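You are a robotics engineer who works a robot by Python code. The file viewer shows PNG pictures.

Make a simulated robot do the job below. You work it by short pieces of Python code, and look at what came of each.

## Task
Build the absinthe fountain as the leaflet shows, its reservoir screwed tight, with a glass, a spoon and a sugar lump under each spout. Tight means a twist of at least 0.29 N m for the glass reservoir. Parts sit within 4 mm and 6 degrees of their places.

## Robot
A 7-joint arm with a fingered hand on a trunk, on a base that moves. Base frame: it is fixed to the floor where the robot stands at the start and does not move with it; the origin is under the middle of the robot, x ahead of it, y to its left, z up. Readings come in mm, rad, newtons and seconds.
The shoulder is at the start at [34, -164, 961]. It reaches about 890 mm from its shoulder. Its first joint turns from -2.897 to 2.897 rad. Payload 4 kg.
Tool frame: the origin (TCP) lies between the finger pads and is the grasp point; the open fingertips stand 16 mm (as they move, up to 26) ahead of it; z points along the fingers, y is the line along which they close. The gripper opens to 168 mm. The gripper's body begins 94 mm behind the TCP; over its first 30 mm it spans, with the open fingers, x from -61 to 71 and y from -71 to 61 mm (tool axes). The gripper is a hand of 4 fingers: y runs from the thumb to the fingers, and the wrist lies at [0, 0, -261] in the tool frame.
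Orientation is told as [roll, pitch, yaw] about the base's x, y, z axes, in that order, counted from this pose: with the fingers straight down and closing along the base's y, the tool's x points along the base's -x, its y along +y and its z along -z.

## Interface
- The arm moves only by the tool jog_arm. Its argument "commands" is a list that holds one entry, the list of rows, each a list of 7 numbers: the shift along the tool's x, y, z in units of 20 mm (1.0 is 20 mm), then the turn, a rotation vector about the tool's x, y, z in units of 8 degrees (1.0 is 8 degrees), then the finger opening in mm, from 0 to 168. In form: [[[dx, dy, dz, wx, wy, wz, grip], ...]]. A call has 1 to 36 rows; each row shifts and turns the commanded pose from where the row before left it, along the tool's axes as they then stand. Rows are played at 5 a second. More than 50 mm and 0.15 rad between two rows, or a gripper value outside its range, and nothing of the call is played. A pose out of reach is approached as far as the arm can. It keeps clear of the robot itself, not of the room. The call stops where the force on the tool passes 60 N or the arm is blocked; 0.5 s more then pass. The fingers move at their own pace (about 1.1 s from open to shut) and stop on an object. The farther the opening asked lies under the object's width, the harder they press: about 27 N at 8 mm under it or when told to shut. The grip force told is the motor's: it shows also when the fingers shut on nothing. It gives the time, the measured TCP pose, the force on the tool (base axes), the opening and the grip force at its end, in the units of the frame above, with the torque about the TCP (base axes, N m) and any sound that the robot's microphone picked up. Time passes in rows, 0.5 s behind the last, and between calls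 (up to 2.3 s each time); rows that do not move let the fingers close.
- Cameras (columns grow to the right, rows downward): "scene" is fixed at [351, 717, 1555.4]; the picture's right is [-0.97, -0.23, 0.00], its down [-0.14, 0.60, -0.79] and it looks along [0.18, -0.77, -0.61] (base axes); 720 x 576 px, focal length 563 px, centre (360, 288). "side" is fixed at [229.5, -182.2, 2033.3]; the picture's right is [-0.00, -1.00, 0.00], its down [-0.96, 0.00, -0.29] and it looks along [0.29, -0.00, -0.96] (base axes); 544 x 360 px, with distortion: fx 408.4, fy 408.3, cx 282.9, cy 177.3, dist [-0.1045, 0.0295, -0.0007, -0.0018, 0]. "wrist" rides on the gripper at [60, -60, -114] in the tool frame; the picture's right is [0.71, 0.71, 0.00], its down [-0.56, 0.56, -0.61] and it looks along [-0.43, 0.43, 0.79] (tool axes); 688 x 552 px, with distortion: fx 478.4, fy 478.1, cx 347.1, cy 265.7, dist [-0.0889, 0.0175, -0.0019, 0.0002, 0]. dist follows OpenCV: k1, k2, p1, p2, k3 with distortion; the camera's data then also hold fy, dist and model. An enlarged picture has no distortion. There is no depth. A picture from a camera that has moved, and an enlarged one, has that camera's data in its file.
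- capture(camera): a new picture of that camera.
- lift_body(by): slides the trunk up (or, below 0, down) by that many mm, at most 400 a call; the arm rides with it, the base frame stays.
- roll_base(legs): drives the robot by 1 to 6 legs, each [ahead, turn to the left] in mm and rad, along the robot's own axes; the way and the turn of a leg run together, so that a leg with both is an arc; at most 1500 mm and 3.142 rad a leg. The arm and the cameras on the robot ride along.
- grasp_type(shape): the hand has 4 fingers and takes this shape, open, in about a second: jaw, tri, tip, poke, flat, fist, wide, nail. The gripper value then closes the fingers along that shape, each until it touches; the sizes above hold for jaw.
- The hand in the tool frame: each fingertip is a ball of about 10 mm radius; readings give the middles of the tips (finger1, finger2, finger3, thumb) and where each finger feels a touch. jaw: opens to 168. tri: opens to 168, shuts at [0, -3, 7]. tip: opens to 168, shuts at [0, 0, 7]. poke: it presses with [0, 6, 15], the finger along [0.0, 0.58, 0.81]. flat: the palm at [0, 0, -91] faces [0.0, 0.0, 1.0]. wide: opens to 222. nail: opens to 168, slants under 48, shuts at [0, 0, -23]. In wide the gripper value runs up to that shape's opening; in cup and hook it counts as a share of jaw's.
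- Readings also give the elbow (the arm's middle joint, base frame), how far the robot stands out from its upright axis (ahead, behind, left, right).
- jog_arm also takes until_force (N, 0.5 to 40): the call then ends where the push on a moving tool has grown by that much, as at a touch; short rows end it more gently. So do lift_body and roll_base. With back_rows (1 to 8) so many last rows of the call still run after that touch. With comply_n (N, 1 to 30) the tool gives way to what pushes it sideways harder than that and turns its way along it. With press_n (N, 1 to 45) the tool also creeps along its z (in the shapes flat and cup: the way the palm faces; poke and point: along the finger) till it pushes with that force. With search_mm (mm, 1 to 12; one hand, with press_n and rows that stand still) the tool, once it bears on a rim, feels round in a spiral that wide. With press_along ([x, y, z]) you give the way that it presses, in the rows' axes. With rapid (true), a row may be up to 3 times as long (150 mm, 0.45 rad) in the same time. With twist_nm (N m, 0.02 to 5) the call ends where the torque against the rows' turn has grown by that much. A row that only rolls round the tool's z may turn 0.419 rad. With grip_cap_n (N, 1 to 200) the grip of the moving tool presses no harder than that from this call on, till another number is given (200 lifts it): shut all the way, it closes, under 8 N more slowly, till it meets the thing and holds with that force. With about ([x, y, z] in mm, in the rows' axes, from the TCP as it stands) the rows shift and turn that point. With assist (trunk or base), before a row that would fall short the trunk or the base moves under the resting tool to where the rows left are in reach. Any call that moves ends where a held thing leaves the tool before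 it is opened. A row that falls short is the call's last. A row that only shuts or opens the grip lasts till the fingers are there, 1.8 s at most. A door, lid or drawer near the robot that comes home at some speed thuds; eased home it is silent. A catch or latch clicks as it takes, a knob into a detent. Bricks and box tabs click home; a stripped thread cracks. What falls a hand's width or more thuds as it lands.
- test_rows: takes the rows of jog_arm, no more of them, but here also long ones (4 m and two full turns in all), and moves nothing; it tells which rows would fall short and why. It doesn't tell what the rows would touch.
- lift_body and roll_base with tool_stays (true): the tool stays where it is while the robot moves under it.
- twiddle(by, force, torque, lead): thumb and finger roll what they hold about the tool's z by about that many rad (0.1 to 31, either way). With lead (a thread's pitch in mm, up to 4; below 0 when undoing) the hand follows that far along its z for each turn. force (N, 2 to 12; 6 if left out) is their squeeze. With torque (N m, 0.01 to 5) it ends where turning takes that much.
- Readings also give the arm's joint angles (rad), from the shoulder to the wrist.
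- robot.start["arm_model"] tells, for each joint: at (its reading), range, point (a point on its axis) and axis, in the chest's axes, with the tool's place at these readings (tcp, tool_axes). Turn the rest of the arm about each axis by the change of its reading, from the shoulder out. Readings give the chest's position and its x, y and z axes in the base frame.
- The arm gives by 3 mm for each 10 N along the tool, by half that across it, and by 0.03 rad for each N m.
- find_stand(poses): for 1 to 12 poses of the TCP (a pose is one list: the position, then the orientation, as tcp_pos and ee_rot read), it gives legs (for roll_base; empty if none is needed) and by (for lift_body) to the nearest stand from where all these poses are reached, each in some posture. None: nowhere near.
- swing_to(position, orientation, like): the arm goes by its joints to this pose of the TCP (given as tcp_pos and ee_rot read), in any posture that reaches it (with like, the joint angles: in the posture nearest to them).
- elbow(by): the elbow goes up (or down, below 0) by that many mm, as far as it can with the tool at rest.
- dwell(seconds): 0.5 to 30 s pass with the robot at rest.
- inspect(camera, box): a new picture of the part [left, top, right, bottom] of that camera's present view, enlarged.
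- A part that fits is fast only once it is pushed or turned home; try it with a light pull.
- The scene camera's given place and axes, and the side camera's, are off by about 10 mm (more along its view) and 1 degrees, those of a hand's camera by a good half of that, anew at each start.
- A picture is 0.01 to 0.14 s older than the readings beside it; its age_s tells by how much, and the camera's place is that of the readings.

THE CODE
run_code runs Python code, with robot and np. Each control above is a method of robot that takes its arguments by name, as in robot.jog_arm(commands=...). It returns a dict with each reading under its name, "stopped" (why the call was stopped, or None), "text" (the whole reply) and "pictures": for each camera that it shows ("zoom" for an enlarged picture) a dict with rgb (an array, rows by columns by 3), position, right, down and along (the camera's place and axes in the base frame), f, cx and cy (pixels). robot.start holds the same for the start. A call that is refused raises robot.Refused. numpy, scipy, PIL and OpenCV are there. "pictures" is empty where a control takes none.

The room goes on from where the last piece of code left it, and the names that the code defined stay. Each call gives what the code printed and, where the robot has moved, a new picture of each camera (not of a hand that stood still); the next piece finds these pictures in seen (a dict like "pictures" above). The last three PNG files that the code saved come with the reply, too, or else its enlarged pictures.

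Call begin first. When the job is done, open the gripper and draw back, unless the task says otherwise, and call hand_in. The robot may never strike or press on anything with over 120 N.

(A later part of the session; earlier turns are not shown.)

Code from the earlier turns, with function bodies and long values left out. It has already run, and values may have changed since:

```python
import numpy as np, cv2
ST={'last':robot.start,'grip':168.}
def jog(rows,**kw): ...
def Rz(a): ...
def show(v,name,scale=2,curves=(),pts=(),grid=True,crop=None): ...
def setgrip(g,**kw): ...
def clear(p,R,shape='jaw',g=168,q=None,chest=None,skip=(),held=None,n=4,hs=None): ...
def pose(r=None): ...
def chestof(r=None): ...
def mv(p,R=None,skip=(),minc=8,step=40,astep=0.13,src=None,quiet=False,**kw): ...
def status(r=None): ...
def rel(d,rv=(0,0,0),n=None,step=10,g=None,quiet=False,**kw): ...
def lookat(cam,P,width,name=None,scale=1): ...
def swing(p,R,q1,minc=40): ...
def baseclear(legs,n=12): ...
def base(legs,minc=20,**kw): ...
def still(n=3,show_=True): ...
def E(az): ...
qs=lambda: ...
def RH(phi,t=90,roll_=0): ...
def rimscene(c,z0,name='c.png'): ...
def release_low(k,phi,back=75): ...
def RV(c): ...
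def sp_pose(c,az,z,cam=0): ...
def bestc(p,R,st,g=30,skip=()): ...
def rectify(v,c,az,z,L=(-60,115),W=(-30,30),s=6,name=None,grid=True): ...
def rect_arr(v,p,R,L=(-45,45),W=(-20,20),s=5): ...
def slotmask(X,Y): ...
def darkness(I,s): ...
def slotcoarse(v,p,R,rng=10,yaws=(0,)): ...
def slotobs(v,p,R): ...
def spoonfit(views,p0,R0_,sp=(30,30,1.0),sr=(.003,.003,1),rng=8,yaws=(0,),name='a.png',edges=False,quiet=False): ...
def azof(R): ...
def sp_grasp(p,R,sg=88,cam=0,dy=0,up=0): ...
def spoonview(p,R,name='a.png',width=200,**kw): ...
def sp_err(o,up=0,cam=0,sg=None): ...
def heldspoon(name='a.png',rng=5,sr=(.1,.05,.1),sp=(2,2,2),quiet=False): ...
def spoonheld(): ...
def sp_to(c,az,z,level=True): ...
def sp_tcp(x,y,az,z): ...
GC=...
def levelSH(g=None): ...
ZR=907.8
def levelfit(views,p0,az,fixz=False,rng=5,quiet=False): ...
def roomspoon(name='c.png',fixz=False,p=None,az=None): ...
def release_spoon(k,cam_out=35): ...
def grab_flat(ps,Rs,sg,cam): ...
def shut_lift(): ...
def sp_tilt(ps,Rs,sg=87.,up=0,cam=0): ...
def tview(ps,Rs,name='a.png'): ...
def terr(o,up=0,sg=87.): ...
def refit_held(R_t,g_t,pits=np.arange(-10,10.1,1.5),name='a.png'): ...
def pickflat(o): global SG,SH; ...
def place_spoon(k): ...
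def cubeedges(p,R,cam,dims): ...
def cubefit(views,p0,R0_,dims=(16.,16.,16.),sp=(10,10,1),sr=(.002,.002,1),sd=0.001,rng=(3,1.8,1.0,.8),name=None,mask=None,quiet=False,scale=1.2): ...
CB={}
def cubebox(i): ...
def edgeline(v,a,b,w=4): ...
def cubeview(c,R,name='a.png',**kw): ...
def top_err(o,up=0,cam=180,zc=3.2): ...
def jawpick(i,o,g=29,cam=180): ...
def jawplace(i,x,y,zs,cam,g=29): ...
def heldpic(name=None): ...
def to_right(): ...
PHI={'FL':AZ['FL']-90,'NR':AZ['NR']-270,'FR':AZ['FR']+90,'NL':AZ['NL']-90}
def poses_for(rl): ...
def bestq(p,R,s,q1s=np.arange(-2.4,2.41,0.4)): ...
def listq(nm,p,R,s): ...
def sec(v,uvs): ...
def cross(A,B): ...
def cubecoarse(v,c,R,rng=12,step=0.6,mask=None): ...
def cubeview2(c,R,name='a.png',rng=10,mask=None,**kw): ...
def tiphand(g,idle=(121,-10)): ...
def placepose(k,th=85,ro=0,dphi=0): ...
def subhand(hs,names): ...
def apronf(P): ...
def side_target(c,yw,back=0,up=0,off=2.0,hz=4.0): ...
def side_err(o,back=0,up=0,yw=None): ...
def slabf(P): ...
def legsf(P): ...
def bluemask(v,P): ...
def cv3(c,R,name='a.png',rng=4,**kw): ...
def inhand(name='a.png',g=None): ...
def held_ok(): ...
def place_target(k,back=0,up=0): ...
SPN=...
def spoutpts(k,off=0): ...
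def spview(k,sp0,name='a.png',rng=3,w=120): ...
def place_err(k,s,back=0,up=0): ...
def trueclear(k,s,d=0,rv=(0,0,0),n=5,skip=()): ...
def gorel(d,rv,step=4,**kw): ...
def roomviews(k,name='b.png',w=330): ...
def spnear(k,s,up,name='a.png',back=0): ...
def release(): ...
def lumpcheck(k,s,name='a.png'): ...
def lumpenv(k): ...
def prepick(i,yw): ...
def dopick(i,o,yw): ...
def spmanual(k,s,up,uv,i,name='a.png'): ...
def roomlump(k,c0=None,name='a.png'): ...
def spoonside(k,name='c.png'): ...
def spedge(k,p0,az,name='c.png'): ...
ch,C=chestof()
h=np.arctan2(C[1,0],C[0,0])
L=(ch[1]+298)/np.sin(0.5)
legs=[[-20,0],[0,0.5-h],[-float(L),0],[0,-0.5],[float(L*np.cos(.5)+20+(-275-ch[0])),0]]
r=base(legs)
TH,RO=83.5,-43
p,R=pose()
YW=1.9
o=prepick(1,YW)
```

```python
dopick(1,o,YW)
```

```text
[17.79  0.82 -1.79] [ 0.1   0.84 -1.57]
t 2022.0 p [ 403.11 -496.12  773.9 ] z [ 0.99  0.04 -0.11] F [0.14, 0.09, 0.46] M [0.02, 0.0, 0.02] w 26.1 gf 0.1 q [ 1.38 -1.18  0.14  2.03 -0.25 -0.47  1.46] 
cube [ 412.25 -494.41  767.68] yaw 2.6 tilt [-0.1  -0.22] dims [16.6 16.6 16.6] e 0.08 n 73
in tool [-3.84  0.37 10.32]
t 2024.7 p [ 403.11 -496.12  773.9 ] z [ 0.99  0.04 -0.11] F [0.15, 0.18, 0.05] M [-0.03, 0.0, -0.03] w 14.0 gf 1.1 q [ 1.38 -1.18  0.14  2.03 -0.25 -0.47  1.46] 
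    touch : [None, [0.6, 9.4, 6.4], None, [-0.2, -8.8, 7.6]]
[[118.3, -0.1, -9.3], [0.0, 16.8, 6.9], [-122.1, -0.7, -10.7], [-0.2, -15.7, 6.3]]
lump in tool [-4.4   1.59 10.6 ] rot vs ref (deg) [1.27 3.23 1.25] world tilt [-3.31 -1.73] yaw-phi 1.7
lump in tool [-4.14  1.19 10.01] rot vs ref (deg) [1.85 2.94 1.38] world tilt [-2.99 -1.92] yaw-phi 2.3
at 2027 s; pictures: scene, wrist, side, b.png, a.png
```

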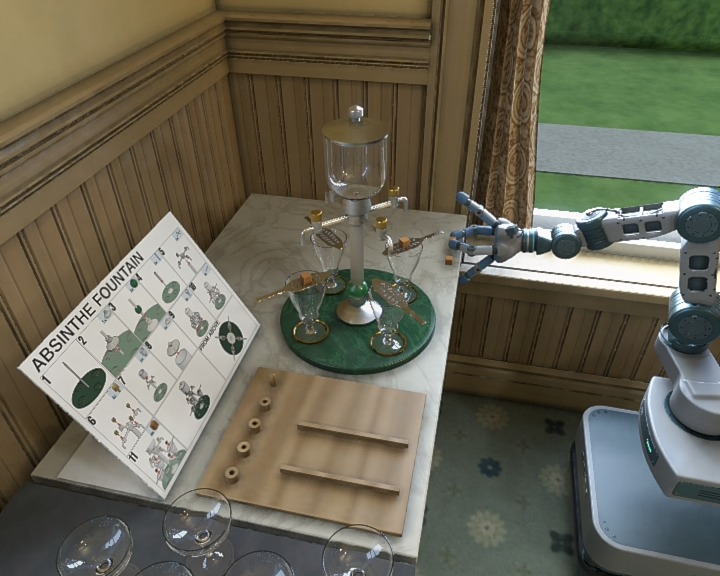

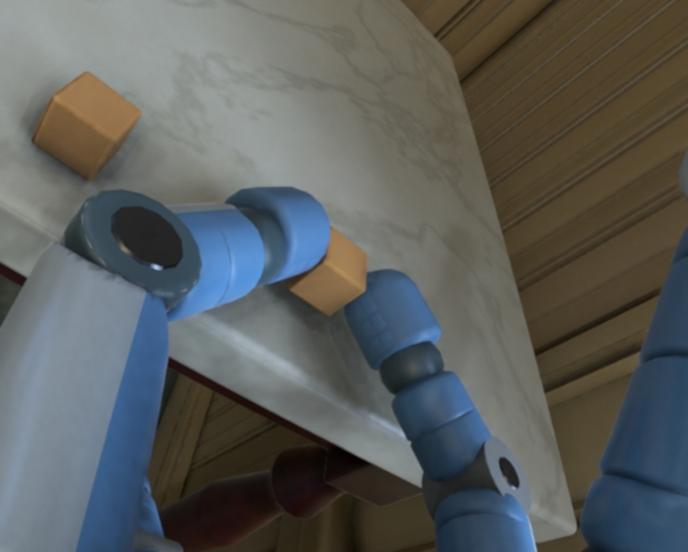

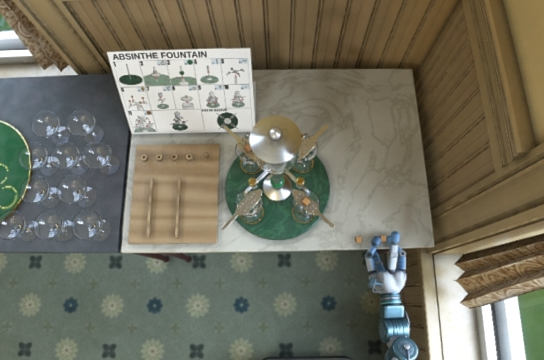

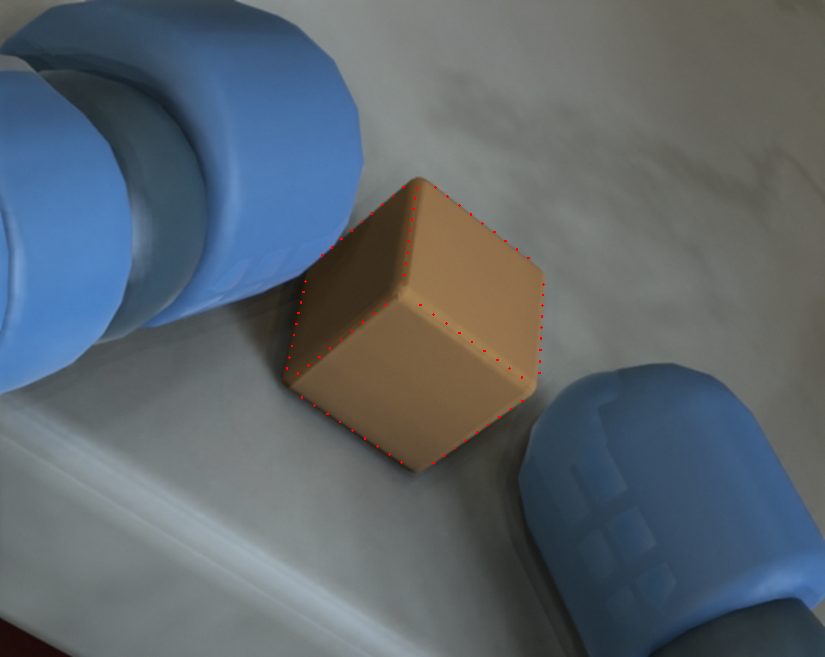

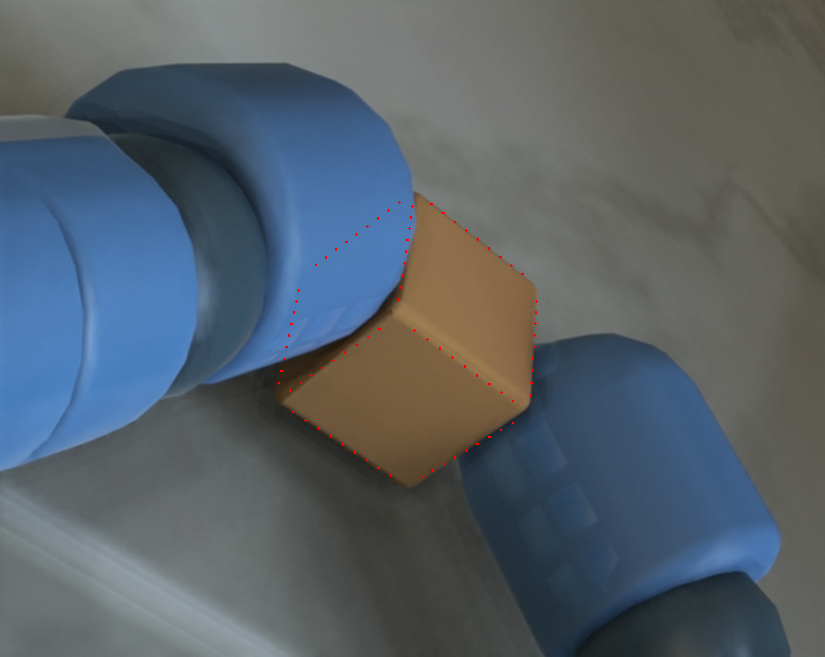

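```python
ST['LH']=(np.array([-3.8,0.6,9.8]),ST['LH'][1])
r=gorel(np.array([-45,-1,4.]),np.zeros(3),8);held_ok()
mv([356,-497,860],step=15,minc=10,quiet=True);held_ok()
mv([375,-497,955],step=20,minc=15,quiet=True);held_ok()
r=base([[175,0]]);still(1,False);held_ok();print(chestof()[0]);assert not r['stopped']
k='FR'
mv([545,-440,950],RH(22,TH,RO),step=20,astep=0.08,minc=20);held_ok()
p,R=place_target(k,140,22)
mv(p,R,step=20,astep=0.08,minc=20);held_ok();still(2,False)
s=spview(k,(SPN[k][0]-[0,0,2],Rz(SPN[k][1])),rng=8,w=130);print(s[2],pose()[0])
for b,u in ((110,15),(60,6),(40,5),(25,5),(12,5),(0,4),(0,0)):
    d,rv=place_err(k,s,b,u);print(b,u,trueclear(k,s,d,rv,n=6))
```

```text
baseclear ([(63.3, 'table', 'f3t'), (75.0, 'cube0', 'f3t'), (90.3, 'apron', 'f3t')], array([ -99.3 , -295.24,  678.4 ]), np.float64(0.509585280349909))
base [-98.3, -295.1, 0.004] None [668.0, 259.0, 267.0, 274.0]
[ -99.49 -295.22  679.6 ]
t 2035.0 p [ 543.85 -438.08  950.4 ] z [ 0.92  0.37 -0.12] F [-0.1, 0.1, 0.3] M [0.02, -0.01, -0.01] w 14.1 gf 1.2 q [ 1.39 -0.96  0.07  1.48 -0.8   0.13  1.62] 
    touch : [None, [0.4, 9.3, 6.7], None, [0.4, -8.0, 6.6]]
   clr [(58.0, 'table', 'f3t', 1.0), (84.4, 'rightwall', 'j5', 1.0)]
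t 2036.6 p [ 555.67 -356.37  945.  ] z [ 0.69  0.72 -0.11] F [-0.8, 0.4, 0.3] M [-0.05, 0.01, 0.01] w 14.1 gf 1.6 q [ 1.21 -0.75  0.4   1.04 -1.28  0.15  1.73] 
    touch : [None, [0.7, 9.0, 6.8], None, [-0.3, -8.0, 7.1]]
   clr [(50.0, 'plate', 'f3t', 1.0), (50.9, 'rightwall', 'j5', 1.0)]
spoon [ 659.74 -248.55  907.55] az -43.26 pitch 0.4 roll -2.6 mrad ncc 0.87 n [14] e 0.034
[ 554.65 -356.92  944.3 ] [ 555.67 -356.57  945.  ]
110 15 [(31.9, 'plate', 'f3t'), (41.1, 'gNR', 'thp'), (44.4, 'spNR', 'thp'), (45.7, 'table', 'f3t'), (58.0, 'lumpNR', 'thp'), (69.1, 'gFR', 'f2t')]
60 6 [(20.7, 'plate', 'f3t'), (21.5, 'gFR', 'f2t'), (23.3, 'gNR', 'thp'), (36.7, 'table', 'f3t'), (38.0, 'spFR', 'f2t'), (39.4, 'spNR', 'thp')]
40 5 [(9.2, 'gFR', 'f2t'), (19.7, 'plate', 'f3t'), (19.7, 'spFR', 'f2t'), (25.0, 'gNR', 'thp'), (35.4, 'manifold', 'f1t'), (35.7, 'table', 'f3t')]
25 5 [(8.0, 'gFR', 'f2t'), (9.0, 'spFR', 'f2t'), (19.7, 'plate', 'f3t'), (24.3, 'manifold', 'f1t'), (24.7, 'vkey3', 'f1t'), (27.4, 'gNR', 'thp')]
12 5 [(6.3, 'spFR', 'f2t'), (8.0, 'gFR', 'f2t'), (15.7, 'manifold', 'f1t'), (17.1, 'vkey3', 'f1t'), (19.7, 'plate', 'f3t'), (25.5, 'gNR', 'palm')]
0 4 [(5.0, 'spFR', 'f2t'), (7.0, 'gFR', 'f2t'), (9.4, 'manifold', 'f1t'), (13.1, 'vkey3', 'f1t'), (18.7, 'plate', 'f3t'), (24.0, 'gNR', 'palm')]
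0 0 [(1.0, 'spFR', 'f2t'), (3.0, 'gFR', 'f2t'), (6.6, 'manifold', 'f1t'), (13.1, 'vkey3', 'f1t'), (14.7, 'plate', 'f3t'), (22.5, 'gNR', 'palm')]
at 2037 s; pictures: scene, wrist, side, a.png
```

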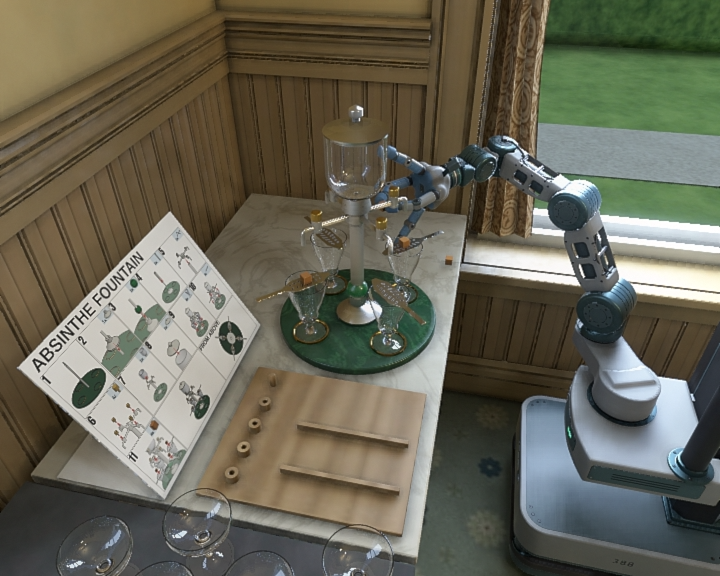

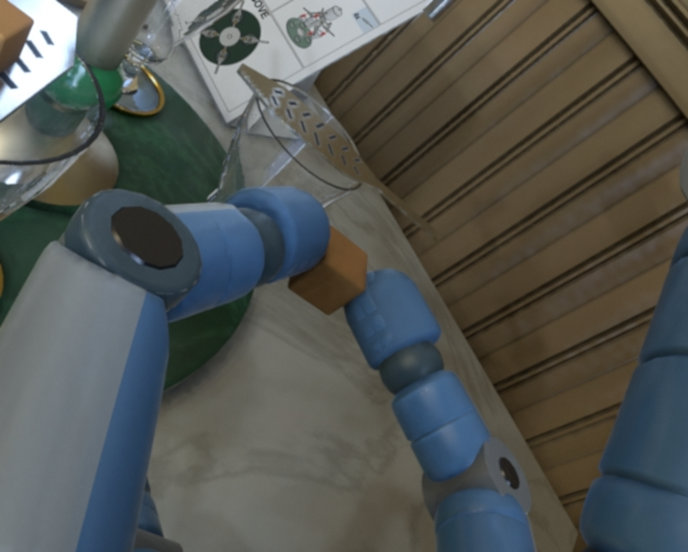

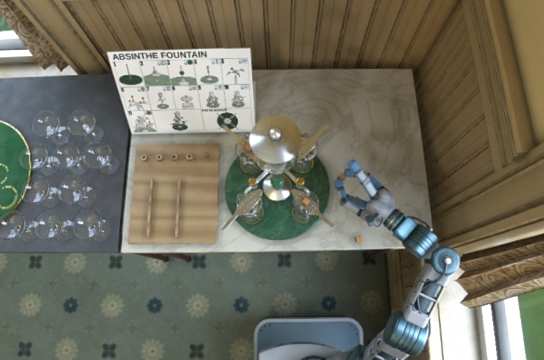

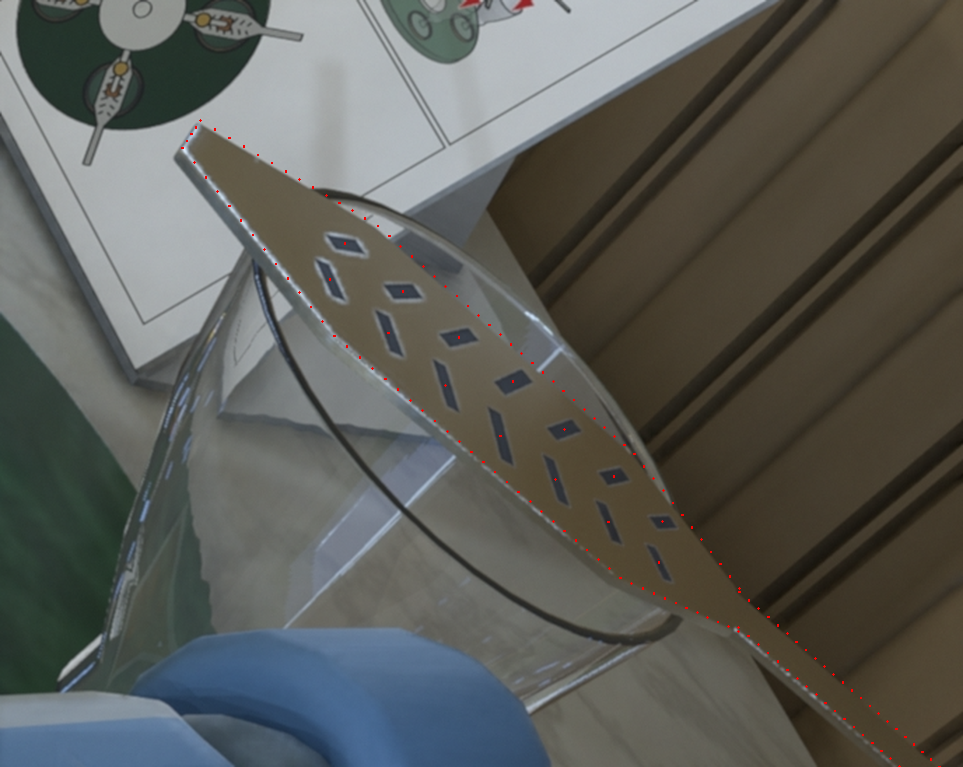

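```python
d,rv=place_err(k,s,60,6.5)
r=gorel(d,rv,5,until_force=2);held_ok();assert not r['stopped']
s=spview(k,s,name='c.png');d,rv=place_err(k,s,60,6.5);print(d,rv*1000,trueclear(k,s));assert np.linalg.norm(d)<3
d,rv=place_err(k,s,25,5.5)
r=gorel(d,rv,3,until_force=1.5);held_ok();assert not r['stopped']
d1,_=place_err(k,s,25,5.5);d2,_=place_err(k,s,0,4.2)
r=gorel(d2-d1,np.zeros(3),2,until_force=1.2);held_ok();status()
roomviews(k,w=420)
s2=spmanual(k,s,4.2,None,5)
```

```text
spoon [ 659.36 -247.08  907.34] az -43.15 pitch -2.5 roll -1.3 mrad ncc 0.83 n [12] e 0.034
[-0.51 -0.72  0.46] [-2.44  3.65  5.21] [(20.6, 'plate', 'f3t'), (20.9, 'gFR', 'f2t'), (23.1, 'gNR', 'thp'), (36.6, 'table', 'f3t'), (37.3, 'spFR', 'f2t')]
t 2048.4 p [ 652.47 -254.57  926.  ] z [ 0.69  0.72 -0.12] F [0.27, -0.29, 0.14] M [0.0, -0.01, 0.03] w 14.1 gf 1.2 q [ 0.94 -0.75  0.54  0.9  -1.    0.19  1.72] 
    touch : [None, [0.1, 8.6, 7.1], None, [-0.2, -8.1, 6.2]]
at 2048 s; pictures: scene, wrist, side, c.png, b.png, a.png
```

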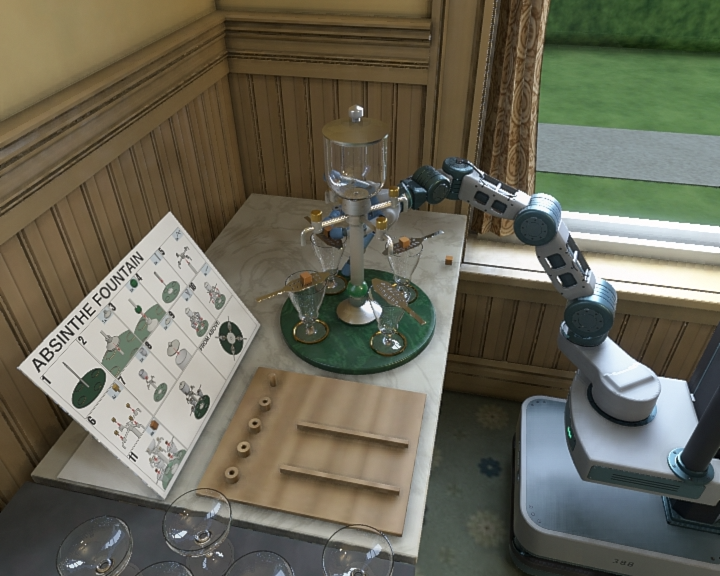

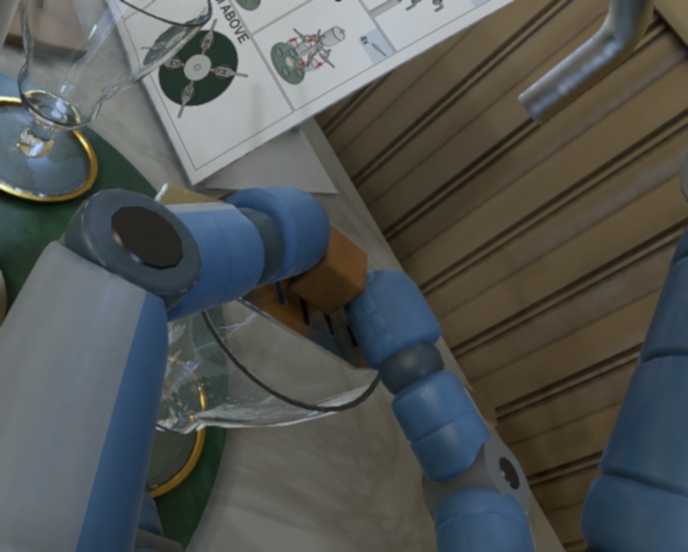

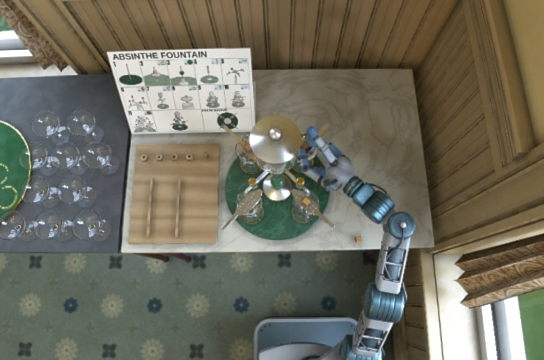

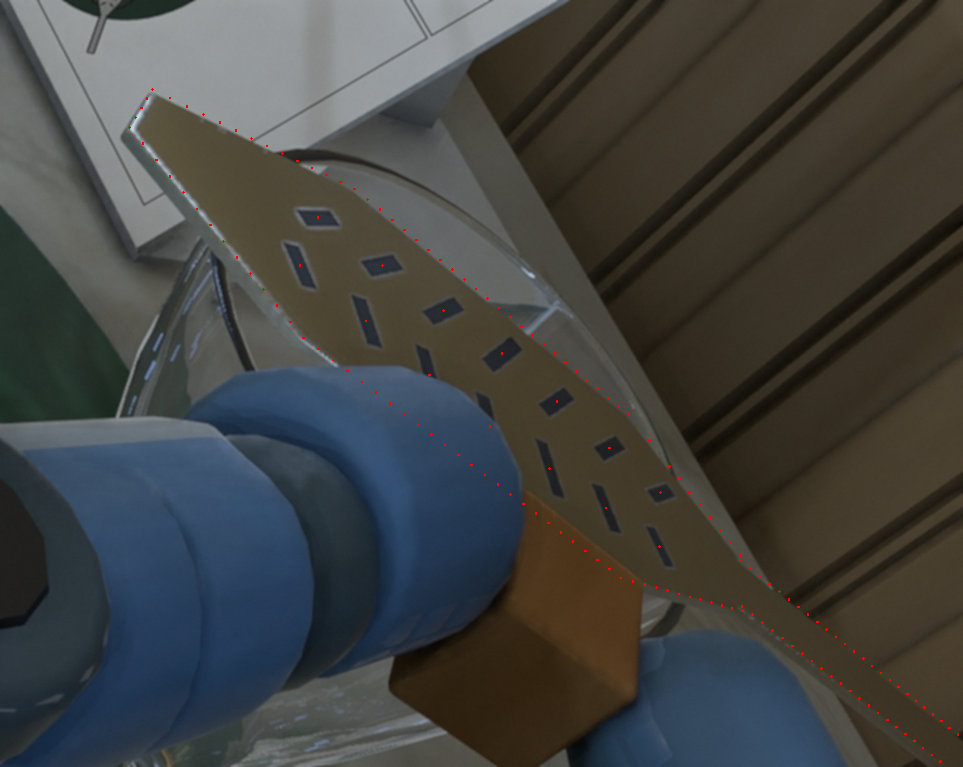

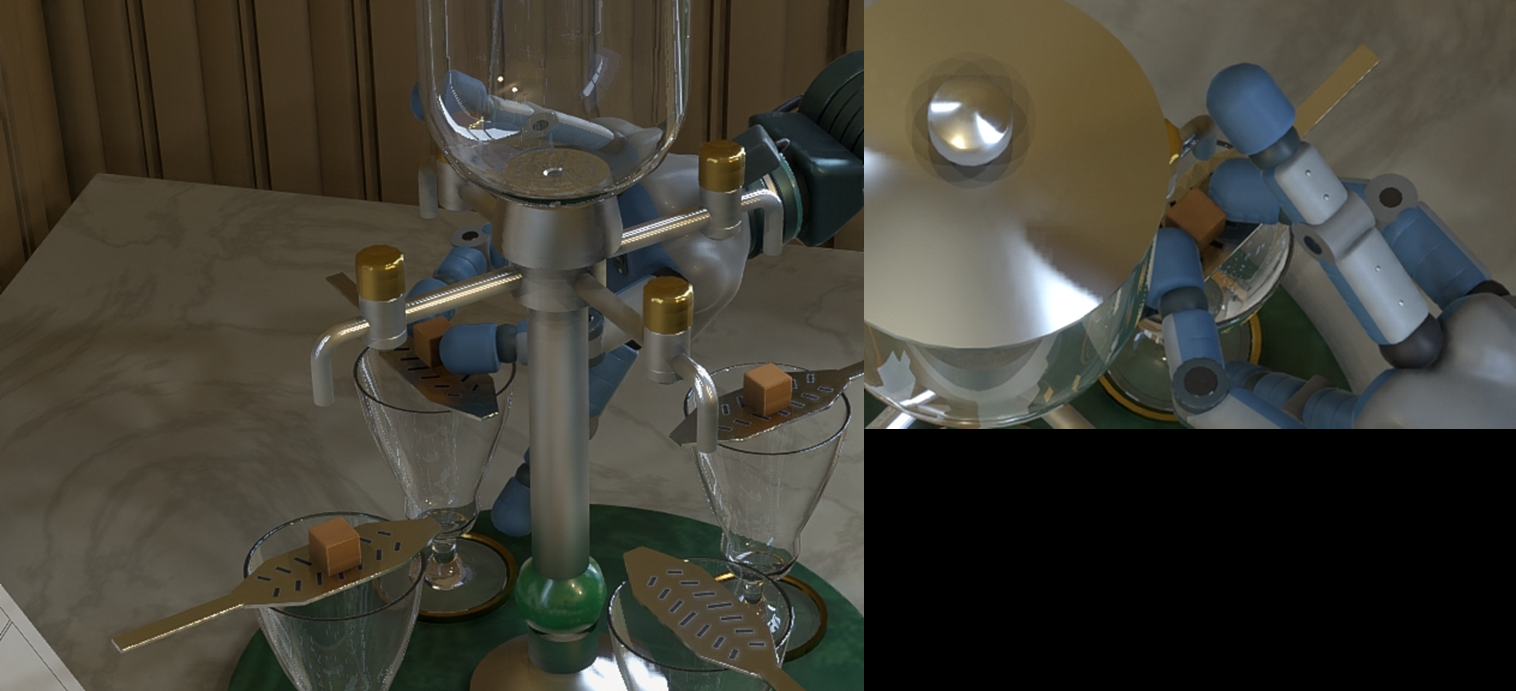

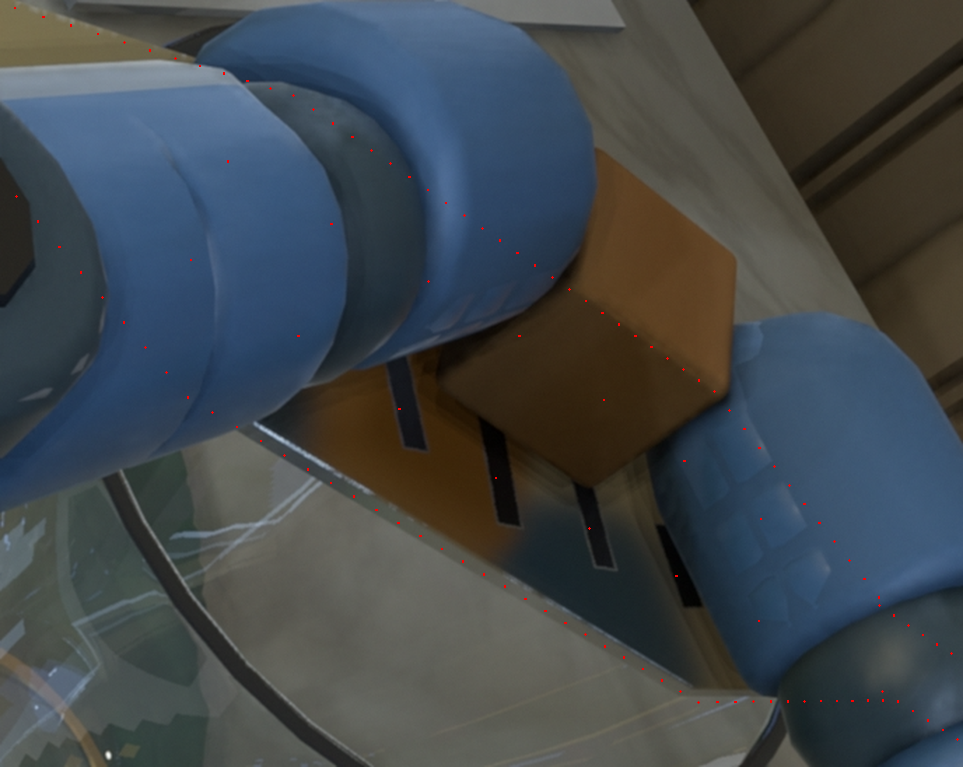

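```python
def fz(n=6):
    still(n,False);r=ST['last']
    key=[a for a in r if 'force' in a.lower() and 'grip' not in a.lower()];return key,[r[a] for a in key]
print(fz())
x0=spedge(k,SPN[k][0],SPN[k][1],None) if False else None
rel([0,0,-2.2],step=0.5,quiet=True,until_force=1.0)
for i in range(8):
    kf,f=fz();F=np.array(f[0]);print(i,f)
    if F[2]>0.4: break
    r=rel([0,0,-0.4],n=2,quiet=True)
held_ok();status()
s2=spmanual(k,s,0,None,5)
```

```text
(['force', 'mean force'], [[0.0, 0.1, -0.1], [0.27, -0.04, -0.09]])
0 [[0.2, -0.4, 0.1], [0.02, -0.22, 0.09]]
1 [[0.3, 0.7, 0.6], [-0.02, -0.06, 0.05]]
t 2054.0 p [ 654.07 -254.47  923.  ] z [ 0.69  0.71 -0.12] F [-0.02, -0.06, 0.05] M [0.02, 0.01, -0.01] w 14.1 gf 0.9 q [ 0.94 -0.75  0.54  0.91 -1.    0.18  1.72] 
    touch : [None, [0.1, 8.8, 7.1], None, [0.1, -8.4, 7.4]]
at 2054 s; pictures: scene, wrist, side, a.png
```

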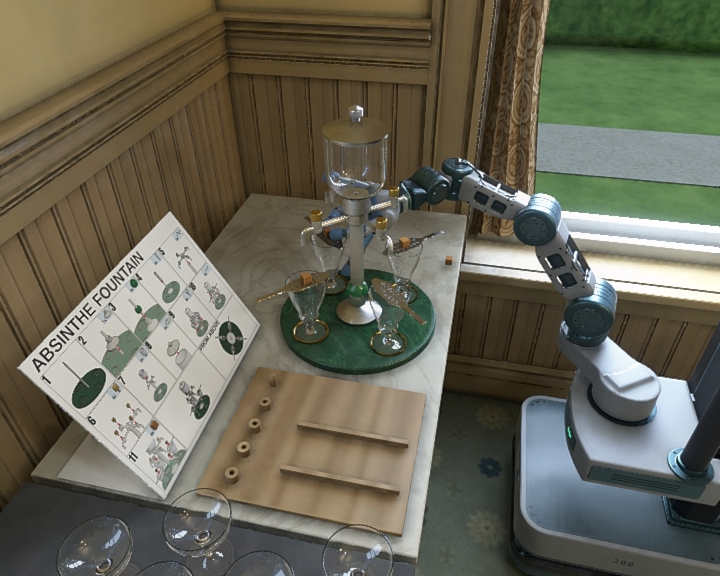

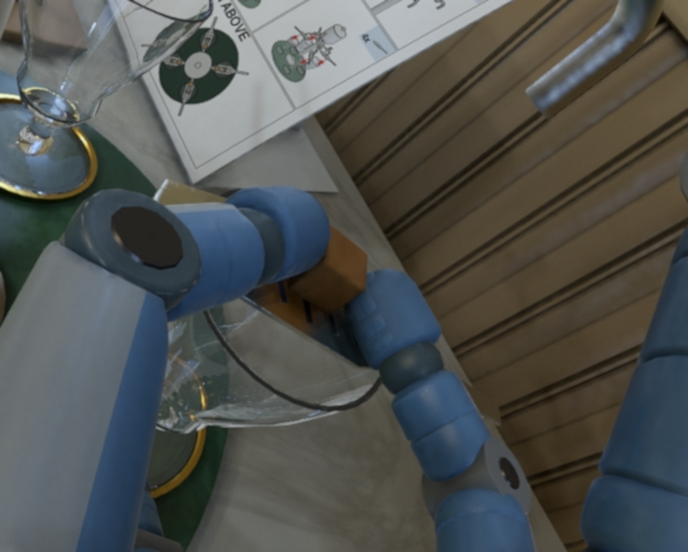

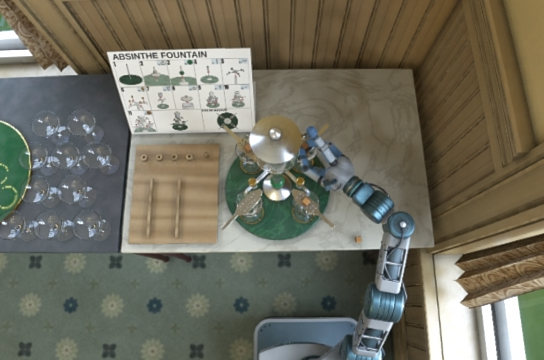

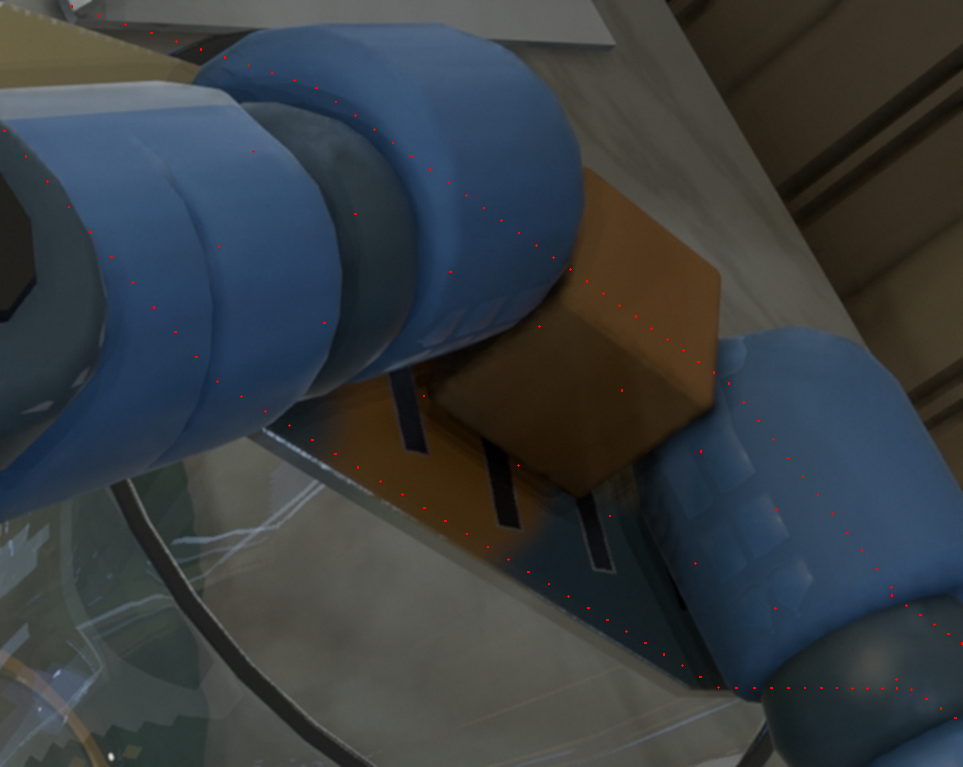

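```python
def land(nmax,thr=0.38):
    for i in range(nmax):
        rel([0,0,-0.4],n=2,quiet=True);still(8,False);F=np.array(ST['last']['mean force']);print(i,F)
        if F[2]>thr:
            still(8,False);F=np.array(ST['last']['mean force']);print('   again',F)
            if F[2]>thr*0.7: return True
    return False
print(land(7));held_ok()
s2=spmanual(k,s,0,None,5)
h=inhand(None)
```

```text
0 [0.02 0.13 0.  ]
1 [ 0.02  0.06 -0.18]
2 [ 0.04  0.07 -0.18]
3 [ 0.1  -0.04  0.04]
4 [-0.02 -0.01 -0.1 ]
5 [-0.04 -0.01  0.05]
6 [0.19 0.02 1.8 ]
   again [0.1  0.21 1.91]
True
lump in tool [-3.06  0.73  9.63] rot vs ref (deg) [-0.86  2.82 -0.12] world tilt [-1.78 -2.1 ] yaw-phi -0.3
at 2072 s; pictures: scene, wrist, side, a.png
```

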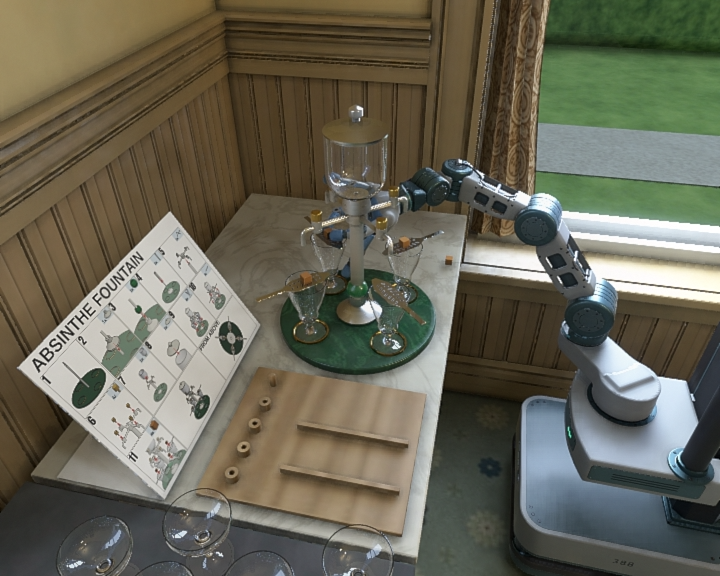

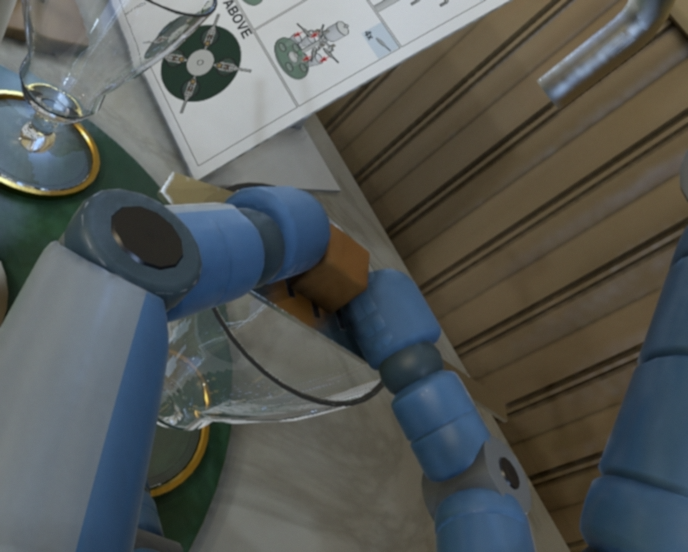

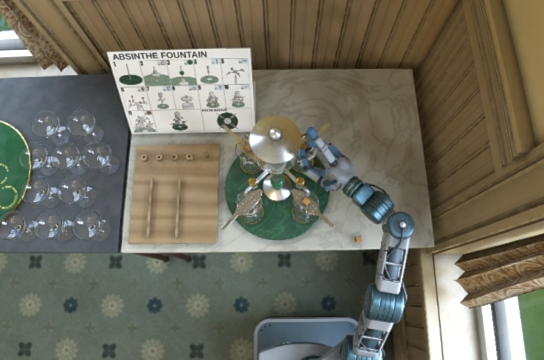

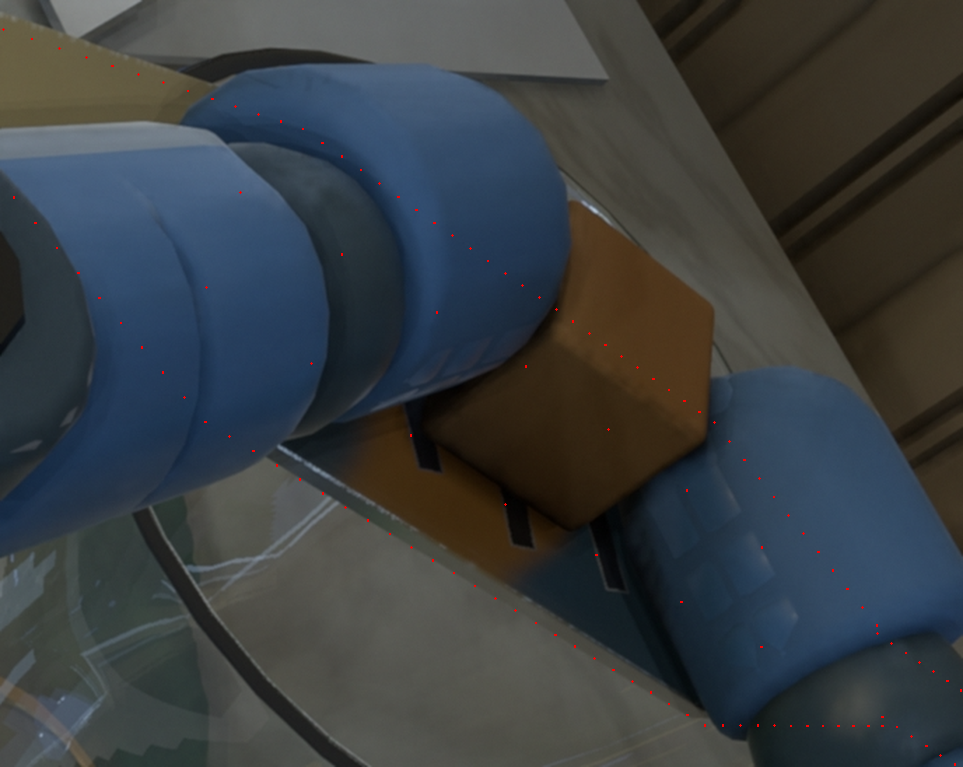

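```python
for i in range(4):
    rel([0,0,0.4],n=2,quiet=True);still(8,False);F=np.array(ST['last']['mean force']);print(i,F,ST['last'].get('touch'))
    if F[2]<0.35: break
v=lookat('wrist',s[0],80);show(v,'c.png',1.0)
def release2():
    jog([[0,0,0,0,0,0,g_] for g_ in (12,16,20,23)]);ST['held']=None;still(2)
    rel([0,0,3.5],step=1,quiet=True,until_force=1.5);setgrip(28);still(2)
    assert not ST['last'].get('touch')
release2()
v=lookat('wrist',s[0],80);show(v,'a.png',1.4)
```

```text
0 [0.16 0.18 1.17] [None, [0.1, 9.5, 7.1], None, [0.4, -7.4, 6.8]]
1 [ 0.07 -0.13  1.4 ] [None, [-0.2, 8.7, 7.0], None, [0.1, -7.9, 7.4]]
2 [ 0.09  0.02 -0.3 ] [None, [-0.4, 8.3, 7.2], None, [0.8, -8.2, 7.1]]
t 2080.4 p [ 653.57 -254.17  920.4 ] z [ 0.68  0.72 -0.12] F [0.19, 0.17, -0.24] M [-0.02, 0.01, 0.01] w 21.3 gf 0.1 q [ 0.94 -0.74  0.55  0.9  -1.02  0.18  1.71] 
t 2082.5 p [ 653.27 -254.57  925.7 ] z [ 0.68  0.72 -0.12] F [-0.14, -0.31, 0.04] M [-0.03, 0.01, 0.0] w 27.1 gf 0.0 q [ 0.93 -0.73  0.55  0.89 -1.02  0.19  1.73]
at 2083 s; pictures: scene, wrist, side, c.png, a.png
```

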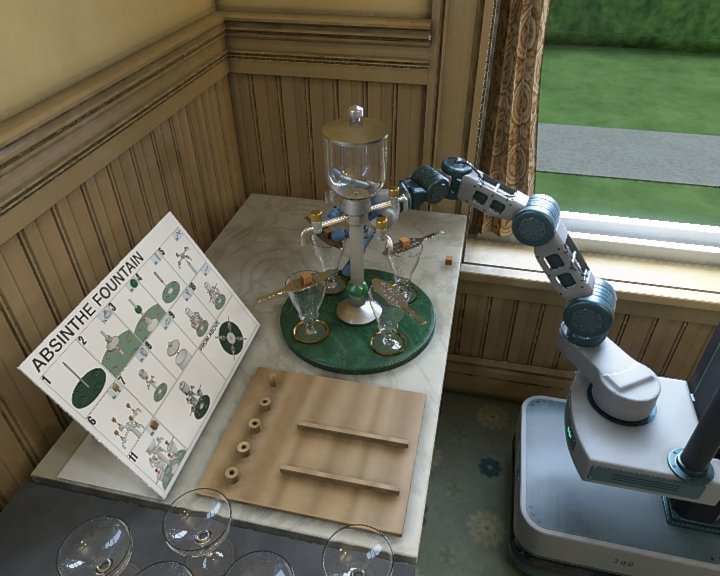

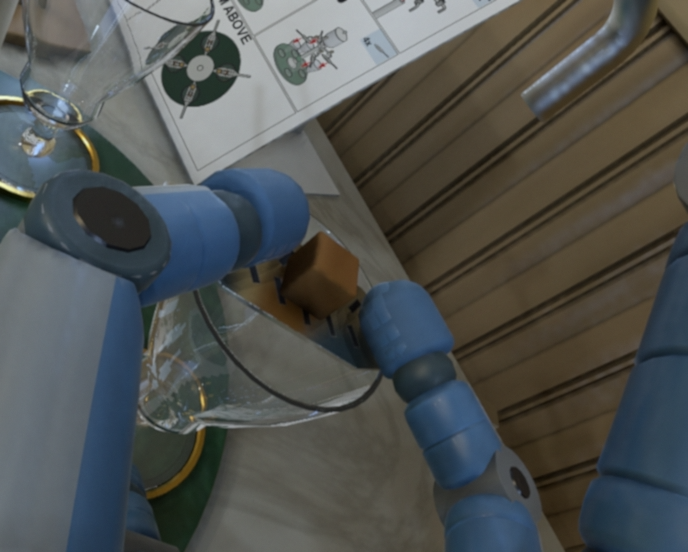

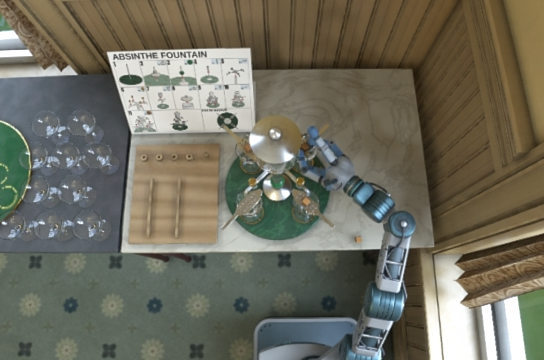

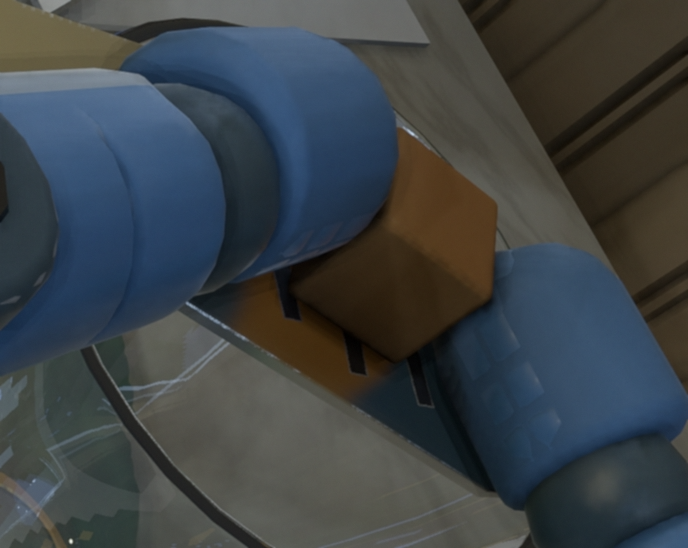

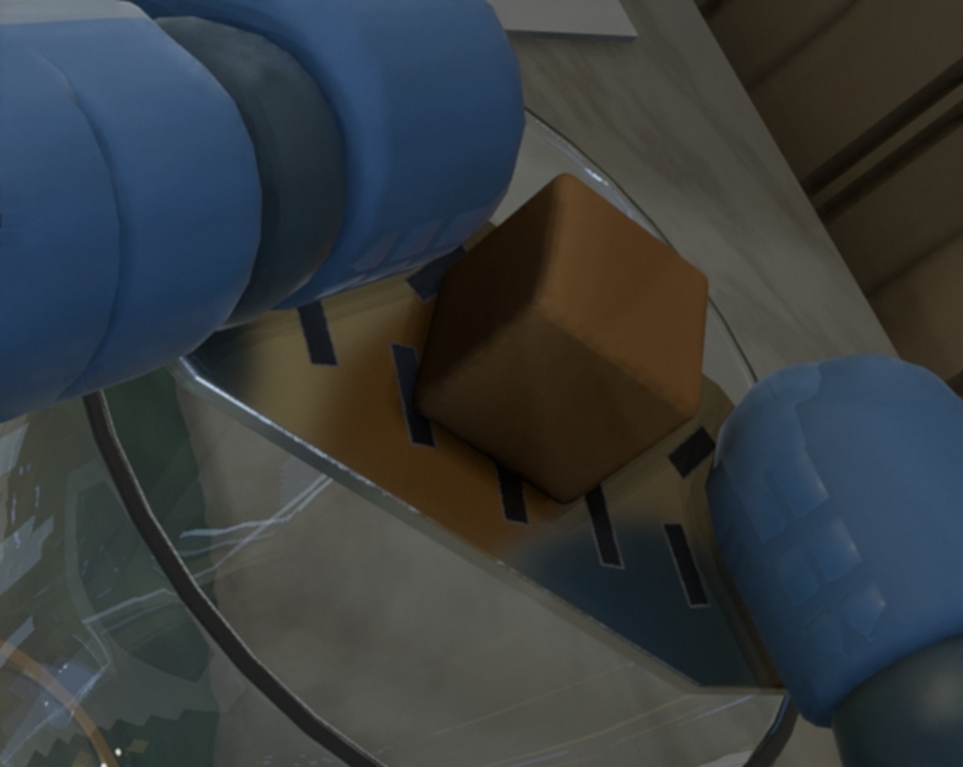

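```python
e=E(PHI[k])
r=gorel(-e*30+[0,0,2],np.zeros(3),3,until_force=1.5);assert not r['stopped']
r=gorel(-e*70+[0,0,10],np.zeros(3),7,until_force=2);status()
lumpenv(k);lumpcheck(k,s)
print(roomspoon('b.png',p=SPN[k][0],az=SPN[k][1]))
roomlump(k,name='c.png');rimscene(GC[k],ZR,None)
```

```text
t 2089.4 p [ 585.94 -326.54  937.5 ] z [ 0.68  0.72 -0.12] F [0.32, -0.03, 0.31] M [-0.03, 0.01, 0.0] w 27.1 gf 0.0 q [ 1.13 -0.75  0.43  1.02 -1.2   0.16  1.72] 
FR slots 5 res 0.08 lump in spoon frame [ 0.08 -1.01  8.3 ] yaw diff -0.9 spoon az -43.2 [ 657.35 -249.2   909.09]
    scene at z0 [ 659.55 -246.83  -43.86] n 6 ncc 0.64
    side at z0 [ 659.37 -246.9   -43.24] n 7 ncc 0.61
level fit [ 659.45 -246.92  909.28  -43.26]
[ 659.45 -246.92  909.28  -43.26]
FR [ 659.06 -247.36  917.8 ] off [-0.49 -1.19] yaw -0.2
FR [ 658.51 -247.21  917.8 ] off [-1.04 -1.04] yaw -2.4
rim (at ring distance) [ 659.74 -246.2   907.91] lateral [-0.01 -0.  ] | at z0 [ 0.05 -0.17] e 0.14
at 2089 s; pictures: scene, wrist, side, a.png, b.png, c.png
```

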